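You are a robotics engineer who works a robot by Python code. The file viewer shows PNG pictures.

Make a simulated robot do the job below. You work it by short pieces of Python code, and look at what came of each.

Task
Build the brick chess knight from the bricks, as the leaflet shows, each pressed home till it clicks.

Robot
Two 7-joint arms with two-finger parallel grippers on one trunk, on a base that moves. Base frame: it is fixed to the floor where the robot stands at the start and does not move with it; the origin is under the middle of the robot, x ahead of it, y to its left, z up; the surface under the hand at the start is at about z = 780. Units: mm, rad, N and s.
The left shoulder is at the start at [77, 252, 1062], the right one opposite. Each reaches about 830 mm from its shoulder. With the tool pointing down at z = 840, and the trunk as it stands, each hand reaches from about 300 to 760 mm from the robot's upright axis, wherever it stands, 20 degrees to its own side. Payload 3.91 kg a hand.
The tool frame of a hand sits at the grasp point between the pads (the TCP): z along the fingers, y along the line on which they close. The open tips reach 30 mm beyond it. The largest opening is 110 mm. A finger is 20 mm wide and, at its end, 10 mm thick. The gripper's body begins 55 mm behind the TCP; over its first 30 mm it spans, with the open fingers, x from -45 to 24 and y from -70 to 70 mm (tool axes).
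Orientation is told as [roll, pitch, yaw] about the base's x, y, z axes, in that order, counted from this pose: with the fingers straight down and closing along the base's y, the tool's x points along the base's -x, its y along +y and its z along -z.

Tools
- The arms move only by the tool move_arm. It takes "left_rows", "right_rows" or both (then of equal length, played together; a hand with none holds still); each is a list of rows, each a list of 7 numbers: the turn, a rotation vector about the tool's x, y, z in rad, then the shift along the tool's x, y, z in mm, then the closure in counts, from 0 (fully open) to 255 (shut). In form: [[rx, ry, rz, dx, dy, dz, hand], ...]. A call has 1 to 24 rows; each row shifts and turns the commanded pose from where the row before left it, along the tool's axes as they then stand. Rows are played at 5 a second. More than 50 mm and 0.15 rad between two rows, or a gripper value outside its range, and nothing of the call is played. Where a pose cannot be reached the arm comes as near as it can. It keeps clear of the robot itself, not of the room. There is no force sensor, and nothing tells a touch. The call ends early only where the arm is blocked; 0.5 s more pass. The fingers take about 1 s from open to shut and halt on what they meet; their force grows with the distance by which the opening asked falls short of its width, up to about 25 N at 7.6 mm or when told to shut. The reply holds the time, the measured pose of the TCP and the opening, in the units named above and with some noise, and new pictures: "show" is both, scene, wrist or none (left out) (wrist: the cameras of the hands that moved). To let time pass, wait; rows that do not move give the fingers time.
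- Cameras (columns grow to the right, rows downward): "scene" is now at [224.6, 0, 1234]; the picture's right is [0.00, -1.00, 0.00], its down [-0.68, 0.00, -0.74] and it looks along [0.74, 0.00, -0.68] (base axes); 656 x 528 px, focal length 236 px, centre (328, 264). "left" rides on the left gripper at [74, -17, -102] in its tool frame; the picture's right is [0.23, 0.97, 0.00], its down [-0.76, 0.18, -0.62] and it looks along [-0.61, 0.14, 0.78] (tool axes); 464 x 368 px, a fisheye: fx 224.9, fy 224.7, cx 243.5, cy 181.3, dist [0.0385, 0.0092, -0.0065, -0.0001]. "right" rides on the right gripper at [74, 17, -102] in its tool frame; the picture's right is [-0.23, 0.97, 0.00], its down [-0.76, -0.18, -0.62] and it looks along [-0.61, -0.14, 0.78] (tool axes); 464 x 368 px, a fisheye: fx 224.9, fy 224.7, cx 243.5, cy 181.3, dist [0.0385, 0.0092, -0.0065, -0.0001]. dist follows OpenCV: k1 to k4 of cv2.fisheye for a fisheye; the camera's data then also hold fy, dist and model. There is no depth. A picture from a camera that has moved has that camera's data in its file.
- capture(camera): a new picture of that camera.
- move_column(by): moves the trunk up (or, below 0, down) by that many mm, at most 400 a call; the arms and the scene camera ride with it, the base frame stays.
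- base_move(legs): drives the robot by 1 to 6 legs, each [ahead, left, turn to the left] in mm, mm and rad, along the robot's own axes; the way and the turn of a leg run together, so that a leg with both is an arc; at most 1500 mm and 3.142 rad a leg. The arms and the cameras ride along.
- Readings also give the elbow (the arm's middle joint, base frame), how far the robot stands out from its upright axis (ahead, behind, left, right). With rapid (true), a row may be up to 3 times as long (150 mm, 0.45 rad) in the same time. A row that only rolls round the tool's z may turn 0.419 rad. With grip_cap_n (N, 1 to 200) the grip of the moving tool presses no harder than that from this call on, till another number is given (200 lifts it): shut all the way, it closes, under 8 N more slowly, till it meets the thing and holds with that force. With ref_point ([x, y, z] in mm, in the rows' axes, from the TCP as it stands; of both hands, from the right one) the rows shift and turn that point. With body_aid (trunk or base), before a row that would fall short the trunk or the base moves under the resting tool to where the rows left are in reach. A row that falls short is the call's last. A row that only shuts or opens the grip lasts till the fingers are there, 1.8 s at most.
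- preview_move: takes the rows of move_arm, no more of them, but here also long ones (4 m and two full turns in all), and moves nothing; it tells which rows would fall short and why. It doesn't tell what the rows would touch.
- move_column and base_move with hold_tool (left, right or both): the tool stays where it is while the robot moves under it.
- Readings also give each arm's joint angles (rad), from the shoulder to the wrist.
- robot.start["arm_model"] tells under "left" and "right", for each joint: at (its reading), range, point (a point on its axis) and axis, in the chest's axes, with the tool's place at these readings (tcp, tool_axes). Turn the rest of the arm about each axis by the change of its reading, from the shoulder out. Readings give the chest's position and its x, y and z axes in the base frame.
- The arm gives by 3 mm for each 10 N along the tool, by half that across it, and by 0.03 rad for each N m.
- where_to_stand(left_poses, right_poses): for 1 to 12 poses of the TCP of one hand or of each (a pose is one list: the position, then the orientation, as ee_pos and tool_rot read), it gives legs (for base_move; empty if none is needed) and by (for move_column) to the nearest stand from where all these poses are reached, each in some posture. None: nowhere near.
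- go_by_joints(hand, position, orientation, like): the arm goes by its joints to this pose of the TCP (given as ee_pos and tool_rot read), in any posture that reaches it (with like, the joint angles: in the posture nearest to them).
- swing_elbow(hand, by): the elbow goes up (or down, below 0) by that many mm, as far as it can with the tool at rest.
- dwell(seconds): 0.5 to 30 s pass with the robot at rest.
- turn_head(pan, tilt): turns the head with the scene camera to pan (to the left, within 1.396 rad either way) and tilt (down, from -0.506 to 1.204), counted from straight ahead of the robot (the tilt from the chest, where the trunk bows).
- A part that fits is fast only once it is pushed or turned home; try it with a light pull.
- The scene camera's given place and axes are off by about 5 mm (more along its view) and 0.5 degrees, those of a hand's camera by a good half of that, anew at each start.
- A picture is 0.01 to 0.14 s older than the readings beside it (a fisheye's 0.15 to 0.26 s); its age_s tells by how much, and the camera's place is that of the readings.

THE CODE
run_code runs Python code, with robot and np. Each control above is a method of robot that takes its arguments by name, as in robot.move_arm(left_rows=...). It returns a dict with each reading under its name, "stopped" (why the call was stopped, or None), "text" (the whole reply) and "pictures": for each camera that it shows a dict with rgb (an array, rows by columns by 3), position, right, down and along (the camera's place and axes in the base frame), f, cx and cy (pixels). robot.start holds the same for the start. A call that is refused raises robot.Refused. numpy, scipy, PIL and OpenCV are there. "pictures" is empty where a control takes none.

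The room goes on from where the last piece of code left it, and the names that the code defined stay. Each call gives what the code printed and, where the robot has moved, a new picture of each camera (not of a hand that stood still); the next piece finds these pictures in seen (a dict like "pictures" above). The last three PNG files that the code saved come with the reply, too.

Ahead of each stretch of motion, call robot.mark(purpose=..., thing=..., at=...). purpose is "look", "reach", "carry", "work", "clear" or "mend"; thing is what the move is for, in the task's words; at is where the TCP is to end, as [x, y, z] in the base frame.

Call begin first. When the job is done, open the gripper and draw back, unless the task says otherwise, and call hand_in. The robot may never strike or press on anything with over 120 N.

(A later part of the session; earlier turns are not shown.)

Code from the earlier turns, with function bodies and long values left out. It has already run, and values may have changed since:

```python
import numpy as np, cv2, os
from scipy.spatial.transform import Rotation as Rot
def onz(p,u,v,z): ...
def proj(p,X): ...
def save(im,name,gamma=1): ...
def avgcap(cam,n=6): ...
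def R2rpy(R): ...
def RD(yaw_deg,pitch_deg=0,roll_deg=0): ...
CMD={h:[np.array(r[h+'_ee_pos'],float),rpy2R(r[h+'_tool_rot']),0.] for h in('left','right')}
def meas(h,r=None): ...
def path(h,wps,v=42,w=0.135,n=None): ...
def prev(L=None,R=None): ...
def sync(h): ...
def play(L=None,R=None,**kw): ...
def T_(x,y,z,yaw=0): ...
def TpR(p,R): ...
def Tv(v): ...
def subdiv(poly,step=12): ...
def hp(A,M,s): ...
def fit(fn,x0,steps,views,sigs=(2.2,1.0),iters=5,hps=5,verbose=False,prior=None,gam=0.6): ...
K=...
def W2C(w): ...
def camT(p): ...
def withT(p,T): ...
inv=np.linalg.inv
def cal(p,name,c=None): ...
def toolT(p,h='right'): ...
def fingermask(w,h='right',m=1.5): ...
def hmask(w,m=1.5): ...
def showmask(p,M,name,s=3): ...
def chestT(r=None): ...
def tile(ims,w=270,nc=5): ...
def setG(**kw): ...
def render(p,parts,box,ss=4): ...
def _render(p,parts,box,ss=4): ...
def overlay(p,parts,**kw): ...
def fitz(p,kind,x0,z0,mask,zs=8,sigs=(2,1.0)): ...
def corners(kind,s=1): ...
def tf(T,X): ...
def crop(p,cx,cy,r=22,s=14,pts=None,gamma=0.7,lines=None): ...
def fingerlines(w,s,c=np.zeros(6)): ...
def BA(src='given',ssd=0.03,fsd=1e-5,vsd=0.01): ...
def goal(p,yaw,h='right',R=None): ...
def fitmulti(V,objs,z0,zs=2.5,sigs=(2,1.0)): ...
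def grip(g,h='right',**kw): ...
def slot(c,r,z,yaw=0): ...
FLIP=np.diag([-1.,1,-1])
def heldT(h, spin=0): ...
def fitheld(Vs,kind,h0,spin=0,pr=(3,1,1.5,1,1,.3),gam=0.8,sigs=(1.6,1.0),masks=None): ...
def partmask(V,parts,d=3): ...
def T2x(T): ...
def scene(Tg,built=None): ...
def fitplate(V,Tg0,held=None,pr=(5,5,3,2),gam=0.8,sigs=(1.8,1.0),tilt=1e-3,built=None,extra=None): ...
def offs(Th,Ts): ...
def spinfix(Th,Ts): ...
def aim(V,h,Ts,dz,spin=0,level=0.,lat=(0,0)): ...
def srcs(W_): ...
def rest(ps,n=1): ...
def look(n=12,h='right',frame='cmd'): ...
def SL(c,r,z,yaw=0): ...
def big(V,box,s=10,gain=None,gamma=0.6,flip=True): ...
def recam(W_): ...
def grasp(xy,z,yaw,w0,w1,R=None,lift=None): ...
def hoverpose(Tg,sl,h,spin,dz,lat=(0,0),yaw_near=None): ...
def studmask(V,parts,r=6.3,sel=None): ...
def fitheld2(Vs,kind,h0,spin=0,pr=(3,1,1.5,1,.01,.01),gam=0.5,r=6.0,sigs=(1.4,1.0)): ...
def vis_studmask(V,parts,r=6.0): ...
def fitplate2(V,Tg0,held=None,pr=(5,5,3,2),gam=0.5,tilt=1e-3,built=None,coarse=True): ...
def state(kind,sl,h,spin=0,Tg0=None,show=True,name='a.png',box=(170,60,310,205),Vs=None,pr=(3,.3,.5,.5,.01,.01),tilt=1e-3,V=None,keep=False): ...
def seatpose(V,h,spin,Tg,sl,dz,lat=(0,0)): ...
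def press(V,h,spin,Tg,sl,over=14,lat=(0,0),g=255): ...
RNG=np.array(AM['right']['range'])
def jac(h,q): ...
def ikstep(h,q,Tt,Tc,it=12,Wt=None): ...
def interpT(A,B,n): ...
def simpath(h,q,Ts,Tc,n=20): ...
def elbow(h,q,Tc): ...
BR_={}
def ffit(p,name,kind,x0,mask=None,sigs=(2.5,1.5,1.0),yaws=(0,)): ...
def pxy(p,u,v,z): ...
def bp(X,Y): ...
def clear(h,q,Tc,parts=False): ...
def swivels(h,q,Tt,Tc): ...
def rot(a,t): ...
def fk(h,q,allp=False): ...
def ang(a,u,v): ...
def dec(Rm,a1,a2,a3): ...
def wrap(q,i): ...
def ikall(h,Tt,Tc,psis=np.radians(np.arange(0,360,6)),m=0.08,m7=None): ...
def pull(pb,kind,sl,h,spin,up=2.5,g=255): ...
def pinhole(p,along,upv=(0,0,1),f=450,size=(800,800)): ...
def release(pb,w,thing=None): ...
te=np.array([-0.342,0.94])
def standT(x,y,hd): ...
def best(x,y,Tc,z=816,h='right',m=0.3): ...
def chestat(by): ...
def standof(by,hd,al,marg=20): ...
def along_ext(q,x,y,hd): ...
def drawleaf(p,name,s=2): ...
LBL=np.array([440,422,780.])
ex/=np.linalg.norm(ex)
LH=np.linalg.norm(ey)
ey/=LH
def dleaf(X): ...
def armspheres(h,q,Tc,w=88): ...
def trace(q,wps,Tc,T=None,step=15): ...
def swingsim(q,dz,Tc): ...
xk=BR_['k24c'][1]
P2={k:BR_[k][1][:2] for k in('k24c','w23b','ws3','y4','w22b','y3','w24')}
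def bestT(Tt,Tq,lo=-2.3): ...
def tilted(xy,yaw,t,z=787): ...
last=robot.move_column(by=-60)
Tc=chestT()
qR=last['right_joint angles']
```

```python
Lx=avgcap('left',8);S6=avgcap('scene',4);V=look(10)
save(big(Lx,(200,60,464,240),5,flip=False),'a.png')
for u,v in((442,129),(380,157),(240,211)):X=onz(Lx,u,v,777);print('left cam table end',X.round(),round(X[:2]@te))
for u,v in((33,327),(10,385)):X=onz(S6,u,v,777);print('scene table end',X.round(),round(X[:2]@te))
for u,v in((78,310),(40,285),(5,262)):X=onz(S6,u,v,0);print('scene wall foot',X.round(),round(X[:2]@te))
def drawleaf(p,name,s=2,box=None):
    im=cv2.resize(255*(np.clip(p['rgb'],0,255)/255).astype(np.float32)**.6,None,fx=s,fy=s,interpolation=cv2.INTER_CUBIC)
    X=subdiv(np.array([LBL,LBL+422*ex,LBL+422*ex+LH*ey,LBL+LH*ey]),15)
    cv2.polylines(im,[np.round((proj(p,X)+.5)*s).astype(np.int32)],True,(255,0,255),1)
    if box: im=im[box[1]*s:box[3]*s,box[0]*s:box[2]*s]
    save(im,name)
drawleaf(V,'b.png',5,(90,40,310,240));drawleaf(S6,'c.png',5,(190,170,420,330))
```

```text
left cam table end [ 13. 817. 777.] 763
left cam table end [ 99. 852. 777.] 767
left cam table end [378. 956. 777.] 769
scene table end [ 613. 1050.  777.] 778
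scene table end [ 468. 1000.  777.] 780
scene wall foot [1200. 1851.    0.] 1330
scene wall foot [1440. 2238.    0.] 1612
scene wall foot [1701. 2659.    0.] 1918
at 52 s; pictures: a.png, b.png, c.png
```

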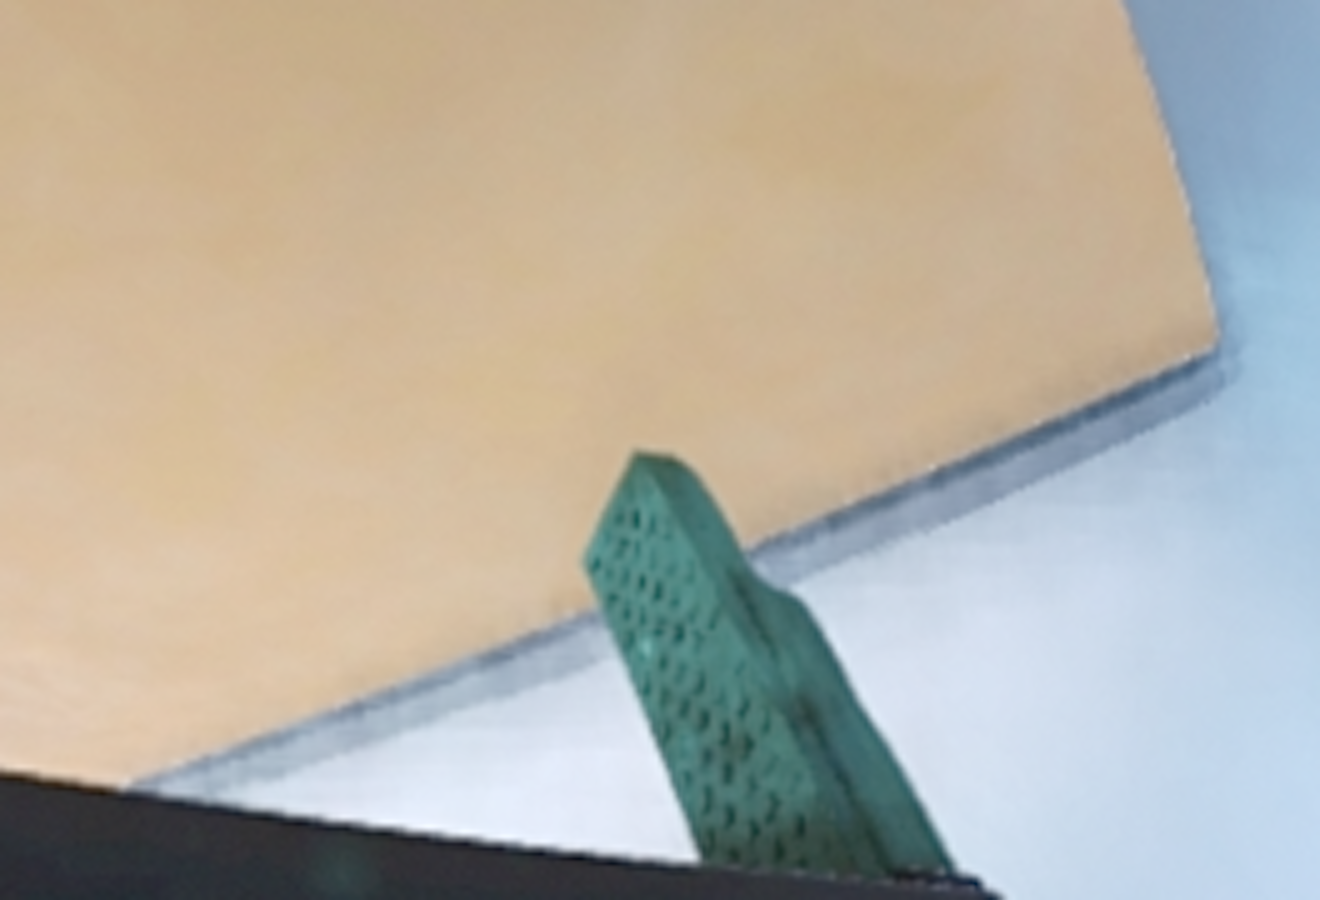

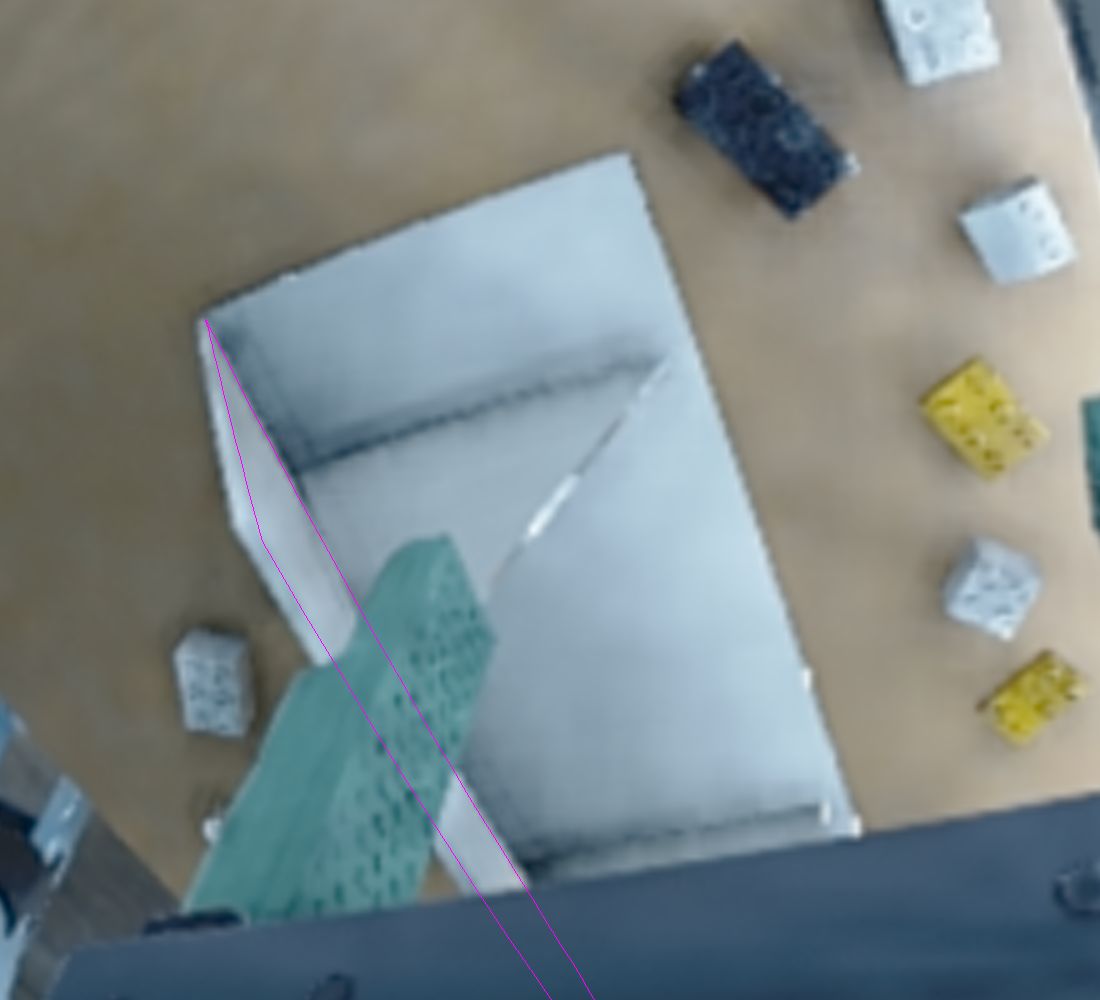

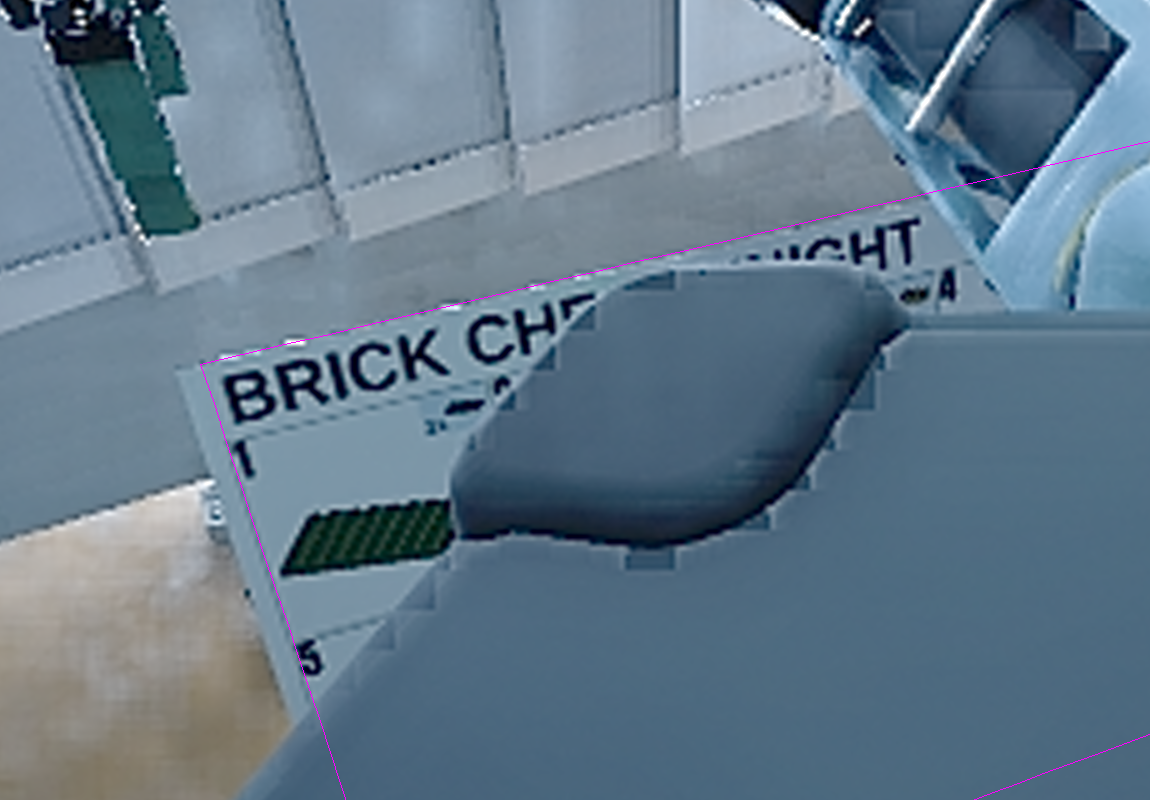

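```python
last=robot.swing_elbow(hand='left',by=-85);print(last['left_elbow'],last['left_joint angles'],round(np.dot(last['left_elbow'][:2],te)))
last=robot.swing_elbow(hand='right',by=120);print(last['right_elbow'],last['right_joint angles'],last['right_ee_pos'],CMD['right'][0]);Tc=chestT()
def WP(T,g=None,v=42): return (T[:3,3],T[:3,:3],g,v)
W1=[tilted(xk[:2]+[22,18],-120,9,1025),tilted(xk[:2]+[8,6],-136,14,900),tilted(xk,-136,14,845)]
q=trace(last['right_joint angles'],W1+[tilted(xk,-136,14)],Tc)
Rp=rest(path('right',[WP(W1[0]),WP(W1[1]),WP(W1[2],None,28)]),3);prev(R=Rp)
```

```text
[-112.8, 628.7, 916.8] [0.831, 0.552, -0.723, 2.334, -2.641, 1.902, -2.292] 630
[684.7, 168.4, 1276.6] [2.527, 0.963, -1.988, 1.709, -1.255, 1.581, -0.106] [676.1, 475.8, 1101.1] [ 676.2  475.2 1103.3]
  to [ 699.  504. 1055.] arm 139 hand 31 margin j6 0.42 err 0.000 [ 2.42  0.8  -2.08  1.44 -1.17  1.58  0.48] E [ 675.  225. 1272.]
  to [688. 493. 929.] arm 82 hand 55 margin j3 0.41 err 0.000 [ 2.21  0.8  -2.15  1.43 -1.16  1.38  0.72] E [ 683.  238. 1219.]
  to [680. 487. 874.] arm 50 hand 71 margin j3 0.39 err 0.000 [ 2.11  0.79 -2.18  1.44 -1.2   1.27  0.73] E [ 684.  244. 1195.]
  to [680. 487. 816.] arm 28 hand 78 margin j3 0.38 err 0.000 [ 1.99  0.74 -2.19  1.35 -1.21  1.17  0.7 ] E [ 679.  260. 1165.]
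every row is in reach
at 55 s; pictures: scene
```

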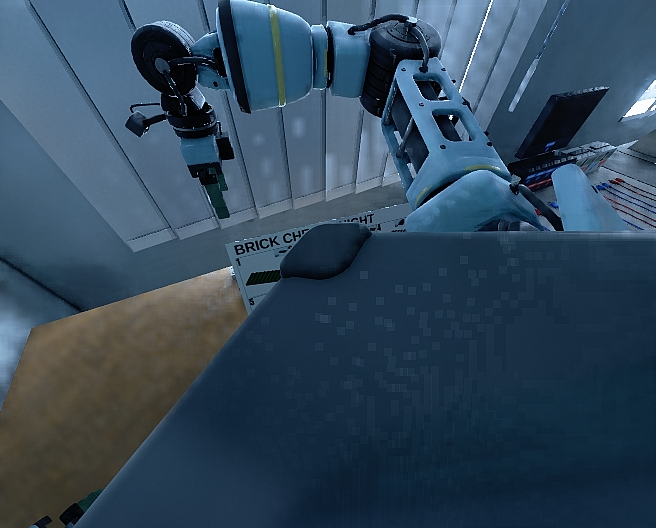

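```python
RES=[]
def status():
    global Tc
    Tc=chestT();q=last['right_joint angles'];a,b=clear('right',q,Tc,True)
    p,Rm=meas('right');RES.append((p-CMD['right'][0],np.degrees(Rot.from_matrix(CMD['right'][1].T@Rm).as_rotvec())))
    print('clear arm %.0f hand %.0f'%(a,b),'chest',last['chest position'],'Lelbow along',round(np.dot(last['left_elbow'][:2],te)),'fk-read',((Tc@fk('right',q))[:3,3]-p).round(1))
play(R=Rp);status()
V=look()
x,ims=fitmulti(V,[(K['k24'],xk),(K['b23'],BR_['w23b'][1])],777.3,zs=2);save(tile(ims,500,2),'a.png')
trace(last['right_joint angles'],[tilted(x[1:3],x[3]-90,14)],Tc)
```

```text
right t 58.4 pos [680.7 486.6 873.6] err [ 0.9 -0.7 -0.5] rpy [   0.1  -14.1 -136. ] rerr [-0.11  0.03 -0.01] w 88.1 q [2.098, 0.789, -2.164, 1.435, -1.208, 1.272, 0.733]
clear arm 49 hand 82 chest [141.7, 269.8, 1184.3] Lelbow along 628 fk-read [-1.6 -0.7 -1.3]
z 778.68 0.13 [[671.98, 483.4, -48.51], [731.85, 528.4, -72.54]] [0.93, 0.91]
  to [677. 488. 816.] arm 27 hand 74 margin j3 0.39 err 0.000 [ 1.98  0.74 -2.17  1.35 -1.22  1.17  0.74] E [ 679.  258. 1163.]
at 58 s; pictures: scene, right, a.png
```

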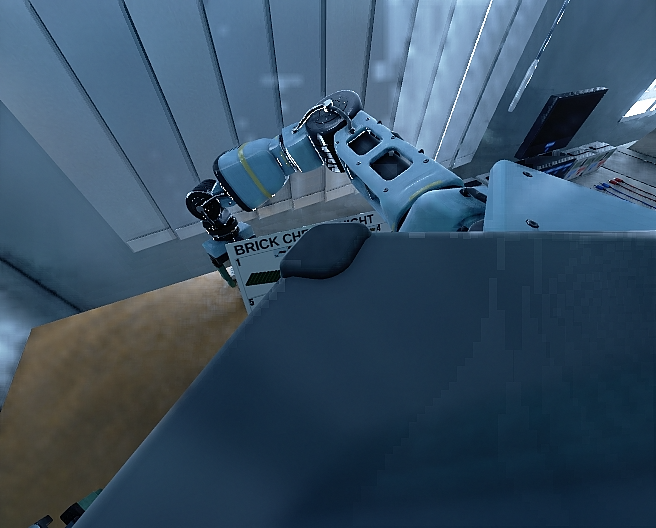

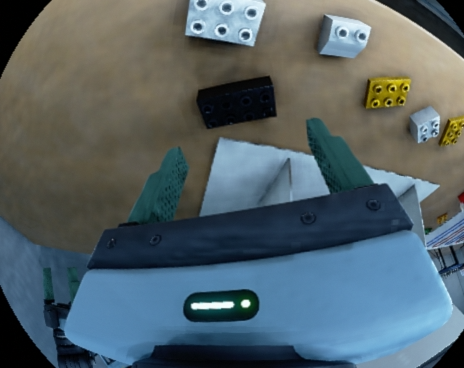

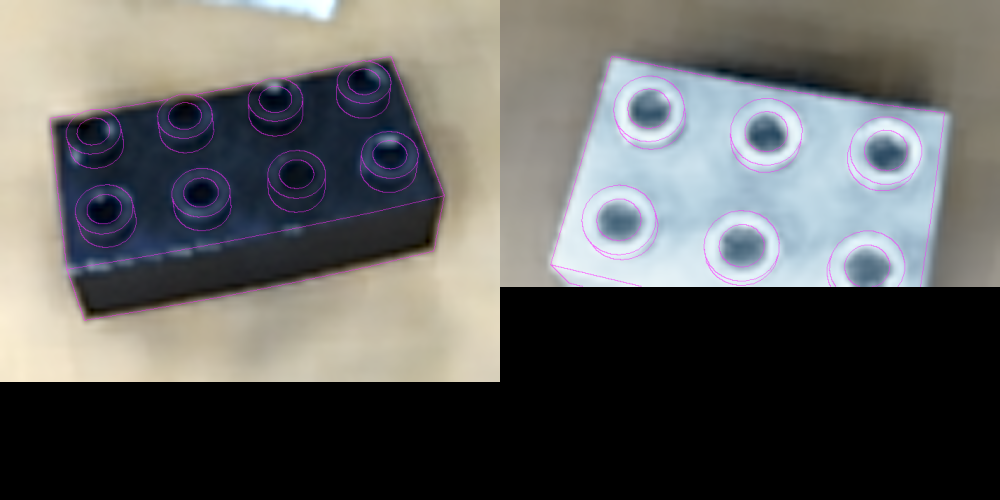

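```python
def fitloose(V,objs,z0,zs=1.0,coarse=True,gam=0.5):
    xx=np.concatenate([[z0]]+[o[1][:3] for o in objs]);n=len(objs)
    fn=lambda x:[(V,[('o',o[0],T_(x[1+3*i],x[2+3*i],x[0],x[3+3*i]))]) for i,o in enumerate(objs)]
    yp=[.01 if o[0][0]=='r' else 30 for o in objs];pr=[zs]+sum([[30,30,y] for y in yp],[]);x=xx.copy()
    if coarse:
        x,sd,q=fit(fn,xx,[1]+[.4,.4,1]*n,[dict(mask=V['mask'],free=[0,1+3*i,2+3*i,3+3*i]) for i in range(n)],sigs=(3,1.8,1.1),iters=6,prior=(xx,[.01]+pr[1:]))
    xc=x.copy()
    x,sd,q=fit(fn,x,[1]+[.3,.3,.8]*n,[dict(mask=V['mask']*studmask(V,s[1]),free=[0,1+3*i,2+3*i,3+3*i]) for i,s in enumerate(fn(x))],sigs=(1.0,),iters=7,prior=(np.r_[z0,x[1:]],pr),gam=gam,hps=4)
    print('outline',xc[1:].reshape(-1,3).round(1).tolist(),'| studs z %.2f(%.2f)'%(x[0],sd[0]),x[1:].reshape(-1,3).round(2).tolist(),q)
    return x,[overlay(*s,s=7,both=False) for s in fn(x)]
x,ims=fitloose(V,[(K['k24'],x[1:4]),(K['b23'],x[4:7]),(K['y'],BR_['y4'][1])],778,zs=2)
def grasp(Tt,w0,w1,close=255,cap=None):
    pg,Rg=Tt[:3,3],Tt[:3,:3];dz=CMD['right'][0][2]-pg[2]
    ps=path('right',[(pg+[0,0,min(22,dz*.55)],Rg,W2C(w0),24),(pg,Rg,W2C(w1),12)])
    play(R=rest(ps),quiet=True)
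    if close is not None: play(R=[(pg,Rg,close)]*2,**({} if cap is None else dict(grip_cap_n=cap)))
zt=x[0];Tb=T_(x[1],x[2],zt,x[3])
Tt=tilted(x[1:3],x[3]-90,14,zt+9.3)
grasp(Tt,82,76);status()
def hfrom(Ttool,Tb,spin):
    D=inv(Ttool)@Tb@inv(T_(0,0,0,spin));e=Rot.from_matrix(D[:3,:3]@FLIP).as_euler('xyz',degrees=True);return np.array([*D[:3,3],-e[2],e[1],e[0]])
spin=90;h0=hfrom(Tt,Tb,spin);print(h0.round(2))
V=look();Vheld=[V]
h,sd,q=fitheld2([V],K['k24'],h0+[0,-.28,0,.3,0,0],spin,pr=(3,.3,.5,.5,.5,.01),gam=.4);print(h.round(2),q)
save(overlay(V,[('H',K['k24'],V['tool']@heldT(h,spin))],s=5),'a.png')
```

```text
outline [[671.7, 483.2, -48.4], [731.8, 528.3, -72.5], [761.1, 362.4, -48.2]] | studs z 779.27(0.26) [[672.58, 483.61, -48.25], [732.22, 528.56, -72.73], [761.38, 363.72, -47.83]] [0.85, 0.91, 0.84]
right t 60.6 pos [678.9 487.4 815.8] err [ 0.9 -1.  -1.9] rpy [  -0.1  -14.2 -138.3] rerr [-0.06  0.23 -0.09] w 62.9 q [1.972, 0.747, -2.161, 1.349, -1.223, 1.178, 0.74]
clear arm 27 hand 74 chest [141.8, 269.9, 1184.3] Lelbow along 628 fk-read [-0.5 -1.  -0.3]
[ 2.25  0.   39.02 -0.   14.   -0.  ]
[ 1.98 -0.21 39.21 -0.   13.88  0.  ] [0.85]
at 61 s; pictures: scene, right, a.png
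```

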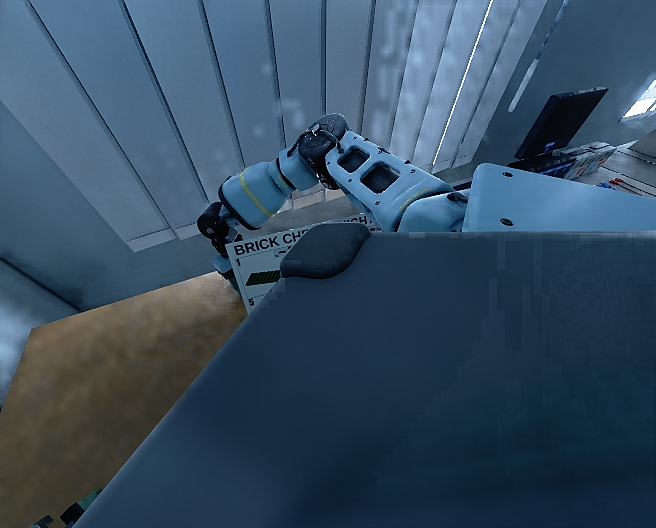

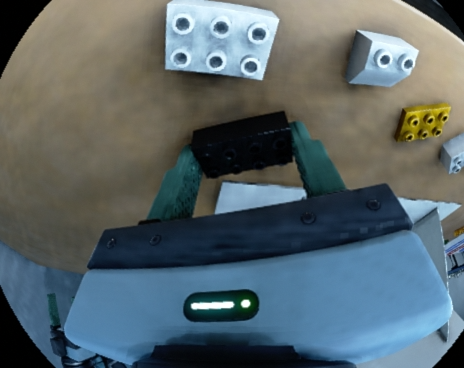

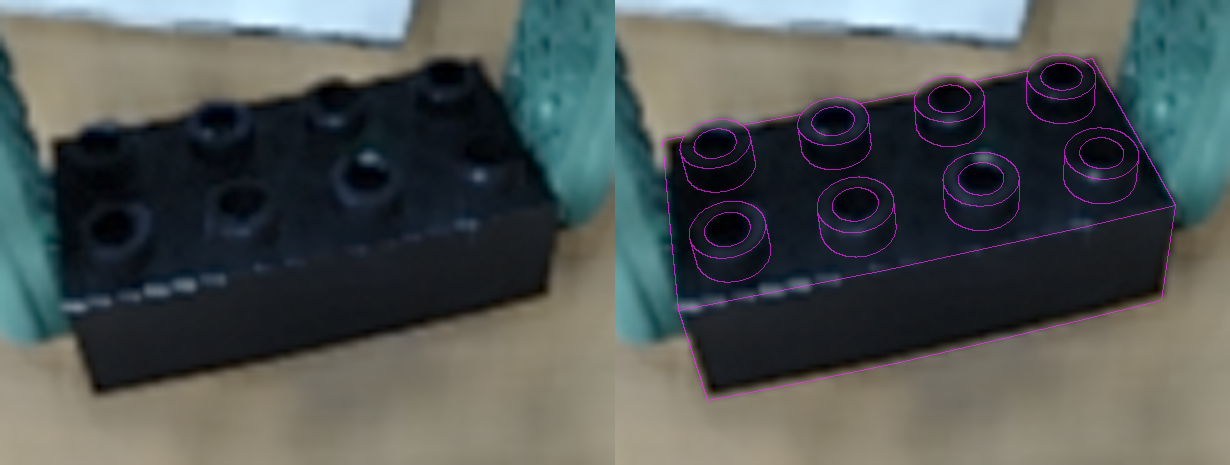

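```python
def hoverT(Tg,sl,h,spin,dz,lat=(0,0),yaw=None):
    Ts=Tg@T_(lat[0],lat[1],dz)@sl; Tt=Ts@inv(heldT(h,spin))
    if yaw is not None and Tt[:3,1]@RD(yaw)[:,1]<0: Tt=Ts@T_(0,0,0,180)@inv(heldT(h,spin))
    return Tt
def seatpose(V,h,spin,Tg,sl,dz,lat=(0,0)):
    Th=V['tool']@heldT(h,spin); Ts=spinfix(Th,Tg@T_(lat[0],lat[1],dz)@sl)
    Tt=Ts@inv(heldT(h,spin)); return Tt[:3,3],Tt[:3,:3]
def CT(): return TpR(CMD['right'][0],CMD['right'][1])
def PT_(x,y,z,yaw,t=0): return TpR([x,y,z],RD(yaw,-t))
sl=SL(2.5,2.5,6.4,90)
TG=T_(557.5,-153.3,778.8,-68)
Th_=hoverT(TG,sl,h,spin,30,(-8,0),112);print(Th_[:3,3],np.degrees(R2rpy(Th_[:3,:3])))
Wp=[T_(0,0,20)@CT(),PT_(715,455,890,-142,14),PT_(790,250,925,-165,14),PT_(790,30,925,-195,14),PT_(680,-110,905,-225,14),T_(18,0,25)@Th_,Th_]
q=trace(last['right_joint angles'],Wp+[hoverT(TG,sl,h,spin,0,(0,0),112)],Tc)
prev(R=path('right',[WP(T) for T in Wp])[:24])
print(len(path('right',[WP(T) for T in Wp])))
```

```text
[ 545.1279475  -123.22887945  853.7435004 ] [ -0.00071268 -13.88270646 112.00356585]
  to [678. 488. 838.] arm 31 hand 76 margin j3 0.41 err 0.000 [ 2.02  0.76 -2.16  1.39 -1.22  1.21  0.76] E [ 682.  252. 1174.]
  to [715. 455. 890.] arm 43 hand 85 margin j3 0.40 err 0.000 [ 2.14  0.9  -2.16  1.44 -1.21  1.31  0.74] E [ 692.  207. 1199.]
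  to [790. 250. 925.] arm 54 hand 88 margin j3 0.34 err 0.000 [ 2.38  1.51 -2.21  1.6  -1.37  1.51  0.8 ] E [ 668.   11. 1178.]
  to [790.  30. 925.] arm 16 hand 64 margin j6 0.25 err 0.000 [ 2.4   2.07 -1.94  1.58 -1.6   1.76  0.82] E [ 556. -116. 1109.]
  to [ 680. -110.  905.] arm 49 hand 59 margin j2 0.00 err 0.000 [ 2.31  2.56 -1.76  1.72 -1.65  1.76  0.99] E [ 405. -169. 1083.]
  to [ 563. -123.  879.] arm 117 hand 65 margin j2 0.00 err 0.109 [ 1.39  2.57 -2.15  1.99 -0.95  0.7   0.99] E [ 409. -154. 1309.]
  to [ 545. -123.  854.] arm 176 hand 103 margin j2 0.00 err 0.012 [ 1.4   2.57 -2.25  2.   -0.95  0.61  0.96] E [ 406. -157. 1304.]
  to [ 548. -131.  824.] arm 175 hand 107 margin j2 0.03 err 0.000 [ 1.48  2.51 -2.32  1.93 -0.96  0.58  0.95] E [ 417. -164. 1279.]
every row is in reach
24
at 61 s; pictures: scene
```

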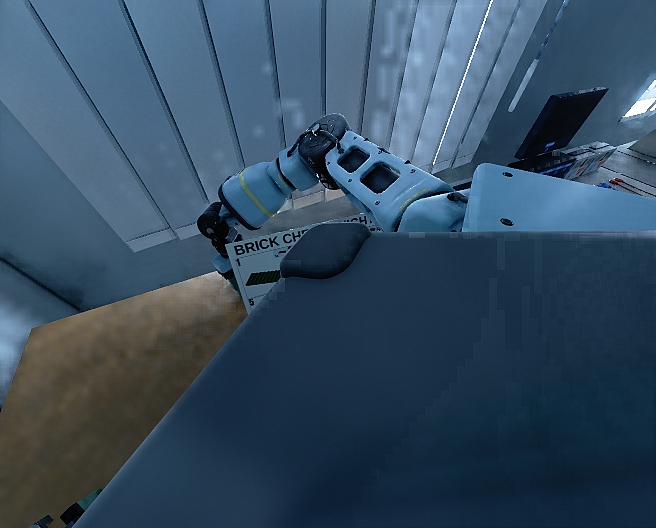

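```python
def margin(q): m=np.minimum(q-RNG[:,0],RNG[:,1]-q);return m.min(),int(m.argmin())+1
def listp(Tt,step=2):
    qs=ikall('right',Tt,Tc,psis=np.radians(np.arange(0,360,5)),m=0.05)
    for q in qs[::step]: print('   ',q.round(2),'E',elbow('right',q,Tc).round(),'m %.2f j%d'%margin(q),'clear %.0f'%clear('right',q,Tc))
    return qs
print('tilted 112');qs=listp(hoverT(TG,sl,h,spin,20,(0,0),112),1)
print('vertical');listp(PT_(557,-153,850,112),1)
print('vertical high');listp(PT_(557,-153,960,112),1);
```

```text
12
    [-1.04  0.2   1.18  1.96 -1.6   1.36  1.21] E [ 271. -167. 1123.] m 0.11 j1 clear 112
    [-0.98  0.17  1.22  1.96 -1.65  1.44  1.2 ] E [ 266. -162. 1102.] m 0.18 j1 clear 112
    [-0.91  0.15  1.26  1.96 -1.69  1.51  1.2 ] E [ 262. -155. 1082.] m 0.24 j1 clear 112
    [-0.84  0.13  1.3   1.96 -1.74  1.59  1.19] E [ 260. -147. 1062.] m 0.31 j1 clear 112
    [-0.77  0.11  1.34  1.96 -1.78  1.66  1.17] E [ 259. -138. 1042.] m 0.35 j6 clear 112
    [-0.7   0.1   1.39  1.96 -1.83  1.73  1.15] E [ 260. -129. 1023.] m 0.27 j6 clear 112
    [-0.64  0.09  1.44  1.96 -1.88  1.81  1.13] E [ 262. -119. 1004.] m 0.20 j6 clear 112
    [-0.57  0.08  1.48  1.96 -1.93  1.88  1.11] E [ 267. -108.  986.] m 0.13 j6 clear 112
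    [-0.5   0.08  1.53  1.96 -1.99  1.95  1.08] E [272. -96. 969.] m 0.06 j6 clear 112
vertical
    [ 0.98  0.63  2.26  2.05  2.24  1.91 -0.65] E [613. 138. 954.] m 0.09 j6 clear -65
    [ 1.05  0.68  2.26  2.05  2.18  1.85 -0.7 ] E [627. 140. 972.] m 0.16 j6 clear -69
    [ 1.13  0.73  2.27  2.05  2.13  1.79 -0.75] E [641. 140. 990.] m 0.22 j6 clear -69
    [ 1.2   0.77  2.26  2.05  2.08  1.72 -0.79] E [ 653.  139. 1009.] m 0.29 j6 clear -69
    [ 1.28  0.82  2.26  2.05  2.03  1.65 -0.82] E [ 663.  137. 1028.] m 0.31 j3 clear -70
    [ 1.36  0.86  2.24  2.05  1.99  1.58 -0.86] E [ 672.  133. 1049.] m 0.32 j3 clear -67
    [ 1.45  0.91  2.23  2.05  1.95  1.51 -0.89] E [ 680.  129. 1069.] m 0.34 j3 clear -49
    [ 1.55  0.95  2.2   2.05  1.91  1.44 -0.91] E [ 686.  123. 1090.] m 0.37 j3 clear -27
    [ 1.65  0.99  2.16  2.05  1.88  1.37 -0.94] E [ 690.  116. 1111.] m 0.40 j3 clear -6
    [ 1.77  1.03  2.11  2.05  1.84  1.29 -0.96] E [ 692.  109. 1132.] m 0.45 j3 clear 15
    [ 1.89  1.06  2.05  2.05  1.81  1.22 -0.98] E [ 693.  100. 1153.] m 0.46 j4 clear 33
    [ 2.03  1.1   1.98  2.05  1.77  1.14 -1.  ] E [ 693.   90. 1173.] m 0.46 j4 clear 46
    [-0.96  2.02 -1.24  2.05  1.74  1.07 -1.01] E [ 690.   80. 1193.] m 0.19 j1 clear 60
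    [ 2.18  1.12  1.9   2.05  1.74  1.07 -1.01] E [ 690.   80. 1193.] m 0.46 j4 clear 60
    [-0.8   2.   -1.34  2.05  1.71  0.99 -1.03] E [ 686.   69. 1212.] m 0.36 j1 clear 73
    [ 2.35  1.14  1.8   2.05  1.71  0.99 -1.03] E [ 686.   69. 1212.] m 0.46 j4 clear 73
    [-0.62  1.99 -1.45  2.05  1.67  0.91 -1.04] E [ 680.   57. 1230.] m 0.46 j4 clear 88
    [ 2.52  1.15  1.69  2.05  1.67  0.91 -1.04] E [ 680.   57. 1230.] m 0.45 j1 clear 87
    [-0.44  1.98 -1.57  2.05  1.63  0.84 -1.05] E [ 673.   44. 1247.] m 0.46 j4 clear 100
    [ 2.7   1.16  1.58  2.05  1.63  0.84 -1.05] E [ 673.   44. 1247.] m 0.27 j1 clear 100
    [-0.27  1.99 -1.68  2.05  1.6   0.76 -1.05] E [ 664.   31. 1263.] m 0.46 j4 clear 112
    [ 2.88  1.15  1.46  2.05  1.6   0.76 -1.05] E [ 664.   31. 1263.] m 0.09 j1 clear 112
    [-0.09  2.   -1.79  2.05  1.56  0.68 -1.05] E [ 654.   18. 1278.] m 0.46 j4 clear 118
    [ 0.07  2.02 -1.89  2.05  1.51  0.61 -1.05] E [ 642.    4. 1291.] m 0.46 j4 clear 118
    [ 0.22  2.04 -1.97  2.05  1.46  0.53 -1.04] E [ 629.   -9. 1303.] m 0.46 j4 clear 118
    [ 0.36  2.07 -2.05  2.05  1.4   0.45 -1.01] E [ 615.  -23. 1314.] m 0.46 j4 clear 118
    [ 0.49  2.11 -2.11  2.05  1.32  0.38 -0.97] E [ 600.  -37. 1323.] m 0.46 j2 clear 118
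    [ 0.6   2.15 -2.16  2.05  1.22  0.3  -0.9 ] E [ 583.  -51. 1330.] m 0.41 j3 clear 118
    [ 0.71  2.19 -2.19  2.05  1.06  0.23 -0.78] E [ 566.  -64. 1335.] m 0.37 j3 clear 118
    [ 0.81  2.23 -2.22  2.05  0.79  0.17 -0.55] E [ 548.  -77. 1339.] m 0.34 j2 clear 118
    [ 0.9   2.27 -2.24  2.05  0.32  0.13 -0.11] E [ 530.  -90. 1341.] m 0.29 j2 clear 118
    [ 0.98  2.32 -2.26  2.05 -0.32  0.13  0.49] E [ 511. -102. 1341.] m 0.25 j2 clear 118
    [ 1.06  2.37 -2.26  2.05 -0.79  0.17  0.93] E [ 492. -113. 1339.] m 0.20 j2 clear 118
    [ 1.14  2.41 -2.27  2.05 -1.06  0.23  1.15] E [ 472. -124. 1335.] m 0.15 j2 clear 118
    [ 1.21  2.46 -2.26  2.05 -1.22  0.3   1.28] E [ 453. -134. 1330.] m 0.11 j2 clear 118
    [ 1.28  2.5  -2.26  2.05 -1.32  0.38  1.34] E [ 434. -143. 1323.] m 0.06 j2 clear 118
    [-1.07  0.18  1.18  2.05 -1.84  1.29  1.33] E [ 263. -166. 1132.] m 0.08 j1 clear 118
    [-1.    0.15  1.22  2.05 -1.88  1.37  1.31] E [ 257. -161. 1111.] m 0.15 j1 clear 118
    [-0.94  0.13  1.26  2.05 -1.91  1.44  1.28] E [ 252. -154. 1090.] m 0.22 j1 clear 118
    [-0.87  0.11  1.3   2.05 -1.95  1.51  1.25] E [ 250. -146. 1069.] m 0.29 j1 clear 118
    [-0.8   0.09  1.34  2.05 -1.99  1.58  1.22] E [ 249. -137. 1049.] m 0.36 j1 clear 118
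    [-0.73  0.07  1.39  2.05 -2.04  1.65  1.19] E [ 250. -128. 1028.] m 0.35 j6 clear 118
    [-0.65  0.06  1.43  2.05 -2.08  1.72  1.16] E [ 252. -117. 1009.] m 0.29 j6 clear 118
    [-0.58  0.05  1.48  2.05 -2.13  1.79  1.12] E [ 256. -106.  990.] m 0.22 j6 clear 118
    [-0.51  0.05  1.52  2.05 -2.18  1.85  1.07] E [262. -94. 972.] m 0.16 j6 clear 118
    [-0.44  0.05  1.57  2.05 -2.24  1.91  1.02] E [269. -82. 954.] m 0.09 j6 clear 118
vertical high
    [ 1.3   0.9   1.95  2.14  1.83  1.92 -0.89] E [ 672.  116. 1052.] m 0.09 j6 clear -61
    [ 1.41  0.92  1.91  2.14  1.79  1.84 -0.91] E [ 680.  119. 1074.] m 0.16 j6 clear -44
    [ 1.53  0.95  1.86  2.14  1.75  1.76 -0.92] E [ 687.  122. 1096.] m 0.24 j6 clear -22
    [ 1.65  0.96  1.81  2.14  1.71  1.69 -0.94] E [ 692.  123. 1118.] m 0.32 j6 clear 2
    [ 1.78  0.98  1.75  2.14  1.67  1.61 -0.94] E [ 695.  123. 1141.] m 0.37 j4 clear 25
    [ 1.91  0.99  1.69  2.14  1.63  1.53 -0.95] E [ 697.  122. 1164.] m 0.37 j4 clear 48
    [-1.1   2.14 -1.52  2.14  1.6   1.45 -0.95] E [ 696.  120. 1188.] m 0.06 j1 clear 71
    [ 2.05  1.    1.62  2.14  1.6   1.45 -0.95] E [ 696.  120. 1188.] m 0.37 j4 clear 71
    [-0.96  2.14 -1.59  2.14  1.56  1.37 -0.96] E [ 695.  117. 1211.] m 0.19 j1 clear 91
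    [ 2.18  1.    1.55  2.14  1.56  1.37 -0.96] E [ 695.  117. 1210.] m 0.37 j4 clear 91
    [-0.82  2.15 -1.66  2.14  1.52  1.29 -0.95] E [ 691.  112. 1233.] m 0.33 j1 clear 108
    [ 2.32  0.99  1.48  2.14  1.52  1.29 -0.95] E [ 691.  112. 1233.] m 0.37 j4 clear 108
    [-0.69  2.16 -1.72  2.14  1.48  1.21 -0.95] E [ 686.  107. 1255.] m 0.37 j4 clear 122
    [ 2.45  0.99  1.42  2.14  1.48  1.21 -0.95] E [ 686.  107. 1255.] m 0.37 j4 clear 122
    [-0.56  2.17 -1.79  2.14  1.44  1.13 -0.94] E [ 679.  101. 1276.] m 0.37 j4 clear 135
    [ 2.58  0.97  1.36  2.14  1.44  1.13 -0.94] E [ 679.  101. 1276.] m 0.37 j4 clear 135
    [-0.43  2.19 -1.84  2.14  1.4   1.06 -0.92] E [ 671.   94. 1297.] m 0.37 j4 clear 146
    [ 2.71  0.95  1.3   2.14  1.4   1.06 -0.92] E [ 671.   94. 1297.] m 0.26 j1 clear 146
    [-0.31  2.21 -1.89  2.14  1.35  0.98 -0.91] E [ 661.   86. 1316.] m 0.36 j2 clear 146
    [ 2.83  0.93  1.25  2.14  1.35  0.98 -0.91] E [ 661.   86. 1316.] m 0.14 j1 clear 146
    [-0.2   2.23 -1.94  2.14  1.3   0.9  -0.88] E [ 649.   77. 1334.] m 0.33 j2 clear 146
    [-0.09  2.26 -1.98  2.14  1.25  0.83 -0.85] E [ 637.   67. 1351.] m 0.30 j2 clear 146
    [ 0.01  2.29 -2.01  2.14  1.18  0.75 -0.81] E [ 623.   57. 1366.] m 0.27 j2 clear 146
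    [ 0.11  2.32 -2.04  2.14  1.11  0.68 -0.76] E [ 608.   46. 1380.] m 0.24 j2 clear 146
    [ 0.21  2.36 -2.06  2.14  1.02  0.61 -0.7 ] E [ 592.   35. 1393.] m 0.21 j2 clear 146
    [ 0.3   2.39 -2.07  2.14  0.91  0.55 -0.62] E [ 575.   23. 1403.] m 0.17 j2 clear 146
    [ 0.38  2.43 -2.08  2.14  0.79  0.49 -0.51] E [ 557.   11. 1412.] m 0.14 j2 clear 146
    [ 0.47  2.47 -2.09  2.14  0.63  0.43 -0.38] E [ 538.   -2. 1418.] m 0.10 j2 clear 146
    [ 0.55  2.5  -2.09  2.14  0.43  0.39 -0.21] E [ 520.  -14. 1423.] m 0.06 j2 clear 146
    [-1.05  0.13  1.54  2.14 -1.68  1.63  1.31] E [ 249. -162. 1136.] m 0.10 j1 clear 146
    [-0.98  0.12  1.58  2.14 -1.72  1.71  1.3 ] E [ 251. -159. 1113.] m 0.17 j1 clear 146
    [-0.9   0.13  1.62  2.14 -1.76  1.78  1.29] E [ 254. -155. 1090.] m 0.22 j6 clear 146
    [-0.83  0.13  1.66  2.14 -1.8   1.86  1.27] E [ 259. -149. 1068.] m 0.14 j6 clear 146
    [-0.75  0.14  1.69  2.14 -1.84  1.94  1.25] E [ 266. -143. 1047.] m 0.07 j6 clear 146
at 61 s; pictures: none, as the robot has not moved
```

```python
def list2(Tt,m=0.12,step=2):
    qs=[q for q in ikall('right',Tt,Tc,psis=np.radians(np.arange(0,360,5)),m=m) if q[1]>1.57 and q[0]<1.6]
    for q in qs[::step]: print('   ',q.round(2),'E',elbow('right',q,Tc).round(),'m %.2f j%d'%margin(q),'clear %.0f'%clear('right',q,Tc))
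    return qs
print('tilted -68');list2(hoverT(TG,sl,h,spin,20,(0,0),-68))
for n in('y3','y4','w22b','ws3','w23b','w24','ks1'):
    print(n);list2(PT_(*BR_[n][1][:2],814,-100),step=3)
for n,xy in(('y2',(681,-157)),('y1',(466,-233)),('w22a',(757,-154)),('ws2',(428,-120))):
    print(n);list2(PT_(*xy,814,100),step=4)
```

```text
tilted -68
    [-0.96  2.14 -1.11  2.31  2.23  0.96  1.78] E [ 696.  120. 1197.] m 0.19 j1 clear 45
    [-0.68  2.08 -1.27  2.31  2.26  0.83  1.65] E [ 688.   90. 1234.] m 0.20 j4 clear 67
    [-0.36  2.05 -1.47  2.31  2.31  0.7   1.49] E [ 672.   57. 1266.] m 0.20 j4 clear 72
    [-0.02  2.05 -1.68  2.31  2.41  0.59  1.3 ] E [ 650.   23. 1293.] m 0.20 j4 clear 72
    [ 0.29  2.08 -1.88  2.31  2.57  0.49  1.04] E [ 622.  -11. 1314.] m 0.20 j4 clear 72
    [ 1.09  2.35 -2.24  2.31 -2.67  0.45 -0.32] E [ 493. -117. 1332.] m 0.19 j5 clear 73
y3
    [-0.61  2.43 -0.46  1.66  0.17  0.33 -1.38] E [ 674.  211. 1285.] m 0.14 j2 clear 48
    [-0.5   2.26 -0.35  1.66 -0.54  0.37 -0.8 ] E [ 681.  155. 1281.] m 0.31 j2 clear 45
    [-0.41  2.08 -0.24  1.66 -1.01  0.51 -0.47] E [ 683.  102. 1264.] m 0.49 j2 clear 38
    [-0.32  1.9  -0.14  1.66 -1.3   0.7  -0.33] E [ 679.   54. 1235.] m 0.67 j2 clear 27
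    [-0.26  1.71 -0.01  1.66 -1.5   0.89 -0.28] E [ 669.   15. 1195.] m 0.85 j4 clear 10
y4
    [-0.68  2.42  0.03  1.63 -0.84  0.47 -0.26] E [ 675.  229. 1268.] m 0.14 j2 clear 47
    [-0.72  2.24  0.25  1.63 -1.18  0.64 -0.06] E [ 690.  182. 1243.] m 0.33 j2 clear 43
    [-0.85  2.07  0.54  1.63 -1.41  0.83  0.02] E [ 696.  140. 1208.] m 0.30 j1 clear 35
w22b
    [-0.6   2.44 -0.26  1.72 -0.42  0.31 -0.72] E [ 671.  220. 1288.] m 0.12 j2 clear 40
    [-0.55  2.25 -0.12  1.72 -0.98  0.45 -0.29] E [ 683.  165. 1274.] m 0.31 j2 clear 38
    [-0.54  2.06  0.06  1.72 -1.29  0.63 -0.13] E [ 688.  114. 1247.] m 0.50 j2 clear 32
    [-0.63  1.88  0.32  1.72 -1.49  0.83 -0.07] E [ 687.   70. 1209.] m 0.52 j1 clear 20
ws3
    [-0.89  2.4   0.44  1.39 -1.03  0.74 -0.12] E [ 681.  244. 1221.] m 0.17 j2 clear 56
    [-1.02  2.26  0.74  1.39 -1.29  0.9  -0.02] E [ 692.  210. 1190.] m 0.13 j1 clear 49
w23b
w24
    [-0.82  2.41 -0.77  1.44  0.92  0.65 -2.12] E [ 687.  211. 1237.] m 0.16 j2 clear 54
    [-0.67  2.28 -0.68  1.44  0.53  0.53 -1.88] E [ 688.  165. 1256.] m 0.28 j2 clear 54
    [-0.5   2.15 -0.6   1.44  0.03  0.48 -1.53] E [ 685.  117. 1262.] m 0.42 j2 clear 50
    [-0.31  2.01 -0.56  1.44 -0.48  0.52 -1.16] E [ 678.   69. 1257.] m 0.55 j2 clear 42
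    [-0.06  1.87 -0.6   1.44 -0.89  0.64 -0.91] E [ 667.   24. 1240.] m 0.69 j2 clear 31
    [ 0.41  1.74 -0.85  1.44 -1.18  0.79 -0.77] E [ 653.  -14. 1212.] m 0.82 j2 clear 18
    [ 1.55  1.69 -1.78  1.44 -1.41  0.96 -0.71] E [ 637.  -43. 1176.] m 0.79 j3 clear 5
ks1
    [-0.99  2.03 -0.93  1.13  1.07  0.91 -2.44] E [ 692.   89. 1182.] m 0.16 j1 clear 33
    [-0.73  1.95 -0.95  1.13  0.78  0.79 -2.32] E [ 685.   60. 1205.] m 0.43 j1 clear 51
    [-0.39  1.88 -1.05  1.13  0.43  0.71 -2.14] E [ 672.   27. 1219.] m 0.69 j2 clear 65
    [ 0.07  1.82 -1.26  1.13  0.04  0.68 -1.92] E [ 655.   -7. 1225.] m 0.75 j2 clear 77
    [ 0.64  1.8  -1.59  1.13 -0.35  0.7  -1.7 ] E [ 636.  -39. 1221.] m 0.77 j2 clear 88
    [ 1.2   1.82 -1.91  1.13 -0.71  0.77 -1.51] E [ 615.  -69. 1208.] m 0.65 j3 clear 95
y2
    [-0.93  2.03 -1.12  1.67  1.51  0.9  -0.34] E [ 691.   86. 1195.] m 0.22 j1 clear 35
    [-0.34  1.96 -1.42  1.67  1.23  0.63 -0.26] E [ 670.   35. 1246.] m 0.61 j2 clear 76
    [ 0.32  1.96 -1.79  1.67  0.75  0.41  0.03] E [ 632.  -22. 1277.] m 0.60 j2 clear 108
    [ 0.88  2.05 -2.05  1.67 -0.16  0.32  0.76] E [ 583.  -79. 1286.] m 0.51 j2 clear 130
    [ 1.29  2.18 -2.16  1.67 -0.94  0.47  1.36] E [ 527. -127. 1270.] m 0.38 j2 clear 143
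y1
    [-0.46  1.63 -1.7   1.86  1.71  1.   -1.02] E [ 639.  -41. 1172.] m 0.66 j4 clear 96
w22a
    [-1.03  2.04 -1.05  1.41  1.37  0.94 -0.03] E [ 693.   91. 1181.] m 0.13 j1 clear 28
    [-0.54  1.95 -1.22  1.41  1.03  0.72  0.08] E [ 678.   46. 1225.] m 0.61 j1 clear 62
    [ 0.08  1.9  -1.53  1.41  0.55  0.55  0.36] E [ 651.   -5. 1252.] m 0.66 j2 clear 91
    [ 0.73  1.93 -1.87  1.41 -0.11  0.5   0.82] E [ 614.  -57. 1259.] m 0.63 j2 clear 113
    [ 1.24  2.02 -2.07  1.41 -0.73  0.6   1.23] E [ 572. -103. 1246.] m 0.50 j3 clear 129
ws2
    [-1.    1.74 -1.07  2.27  2.02  1.05 -1.38] E [ 662.   -2. 1168.] m 0.15 j1 clear 67
    [ 0.56  1.82 -2.44  2.27  2.    0.75 -1.56] E [ 621.  -56. 1236.] m 0.12 j3 clear 128
at 61 s; pictures: none, as the robot has not moved
```

```python
def near(Tt,qlike,m=0.1,wt=(1,1,1,0,0,0,0)):
    qs=[q for q in ikall('right',Tt,Tc,psis=np.radians(np.arange(0,360,2)),m=m)]
    return min(qs,key=lambda q:np.sum(np.array(wt)*(q-qlike)**2))
def jinterp(qa,qb,n=12):
    A=(Tc@fk('right',qa))[:3,3];B=(Tc@fk('right',qb))[:3,3];u=(B-A)/np.linalg.norm(B-A);o=[]
    for s in np.linspace(0,1,n+1):
        q=qa+(qb-qa)*s;T=Tc@fk('right',q);p=T[:3,3];d=p-A;dev=np.linalg.norm(d-u*np.clip(d@u,0,np.linalg.norm(B-A)))
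        o.append((*p.round(),round(dev),round(clear('right',q,Tc)),round(np.degrees(np.arccos(-T[2,2])))))
    print(np.array(o).astype(int).T)
Tabove=hoverT(TG,sl,h,spin,75,(5,10),112)
qb=near(Tabove,np.array([0.25,2.05,-1.95,0,0,0,0]));print(qb.round(2))
for P1 in (PT_(790,250,935,-165,14),PT_(800,200,960,-175,14),PT_(790,150,980,-185,14)):
    qa=trace(last['right_joint angles'],[T_(0,0,20)@CT(),PT_(715,455,890,-142,14),P1],Tc)
    jinterp(qa,qb)
trace(qb,[hoverT(TG,sl,h,spin,14,(-5,0),112),hoverT(TG,sl,h,spin,-14,(0,0),112)],Tc);
```

```text
[ 0.22  2.14 -2.01  2.    0.95  0.77 -0.59]
  to [678. 488. 838.] arm 31 hand 76 margin j3 0.41 err 0.000 [ 2.02  0.76 -2.16  1.39 -1.22  1.21  0.76] E [ 682.  252. 1174.]
  to [715. 455. 890.] arm 43 hand 85 margin j3 0.40 err 0.000 [ 2.14  0.9  -2.16  1.44 -1.21  1.31  0.74] E [ 692.  207. 1199.]
  to [790. 250. 935.] arm 57 hand 88 margin j3 0.34 err 0.000 [ 2.41  1.51 -2.2   1.61 -1.38  1.54  0.8 ] E [ 667.    9. 1179.]
[[ 790  733  680  633  597  571  555  548  546  548  552  556  559]
 [ 250  230  206  183  160  137  113   85   53   13  -32  -81 -132]
 [ 935  889  860  846  840  840  841  843  845  849  858  874  899]
 [   0   57   98  126  143  151  150  141  125  103   75   41    0]
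 [  57   21  -13  -45  -46  -31  -35  -32  -41  -13    1   58  118]
 [  14   28   40   52   60   65   67   65   59   51   40   27   14]]
  to [678. 488. 838.] arm 31 hand 76 margin j3 0.41 err 0.000 [ 2.02  0.76 -2.16  1.39 -1.22  1.21  0.76] E [ 682.  252. 1174.]
  to [715. 455. 890.] arm 43 hand 85 margin j3 0.40 err 0.000 [ 2.14  0.9  -2.16  1.44 -1.21  1.31  0.74] E [ 692.  207. 1199.]
  to [800. 200. 960.] arm 48 hand 89 margin j6 0.32 err 0.000 [ 2.49  1.67 -2.13  1.62 -1.43  1.69  0.88] E [ 645.  -30. 1159.]
[[ 800  747  695  650  613  587  570  562  559  560  561  561  559]
 [ 200  190  175  159  143  126  107   84   55   18  -26  -77 -132]
 [ 960  917  889  874  868  866  866  866  864  863  867  877  899]
 [   0   52   91  118  136  144  145  138  123  102   75   41    0]
 [  48   18  -12  -36  -32  -35  -36  -32  -41  -10   -1   56  118]
 [  14   27   39   50   59   65   67   66   61   52   41   28   14]]
  to [678. 488. 838.] arm 31 hand 76 margin j3 0.41 err 0.000 [ 2.02  0.76 -2.16  1.39 -1.22  1.21  0.76] E [ 682.  252. 1174.]
  to [715. 455. 890.] arm 43 hand 85 margin j3 0.40 err 0.000 [ 2.14  0.9  -2.16  1.44 -1.21  1.31  0.74] E [ 692.  207. 1199.]
  to [790. 150. 980.] arm 39 hand 64 margin j6 0.18 err 0.000 [ 2.53  1.84 -2.01  1.68 -1.5   1.83  0.99] E [ 615.  -67. 1132.]
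[[ 790  742  695  652  617  592  576  569  567  568  568  565  559]
 [ 150  148  142  134  124  115  103   86   61   27  -18  -72 -132]
 [ 980  943  919  906  901  899  898  894  888  881  877  882  899]
 [   0   46   82  109  128  139  142  137  124  104   77   43    0]
 [  40   19   -4  -22  -21  -41  -41  -39  -38  -15   -5   51  118]
 [  14   26   38   50   59   65   68   67   62   54   42   29   14]]
  to [ 546. -126.  838.] arm 147 hand 106 margin j2 0.46 err 0.000 [ 0.33  1.99 -2.05  1.97  1.08  0.66 -0.71] E [ 625.  -26. 1289.]
  to [ 548. -131.  810.] arm 139 hand 106 margin j3 0.50 err 0.000 [ 0.36  1.91 -2.06  1.9   1.12  0.65 -0.73] E [ 629.  -35. 1263.]
at 61 s; pictures: none, as the robot has not moved
```

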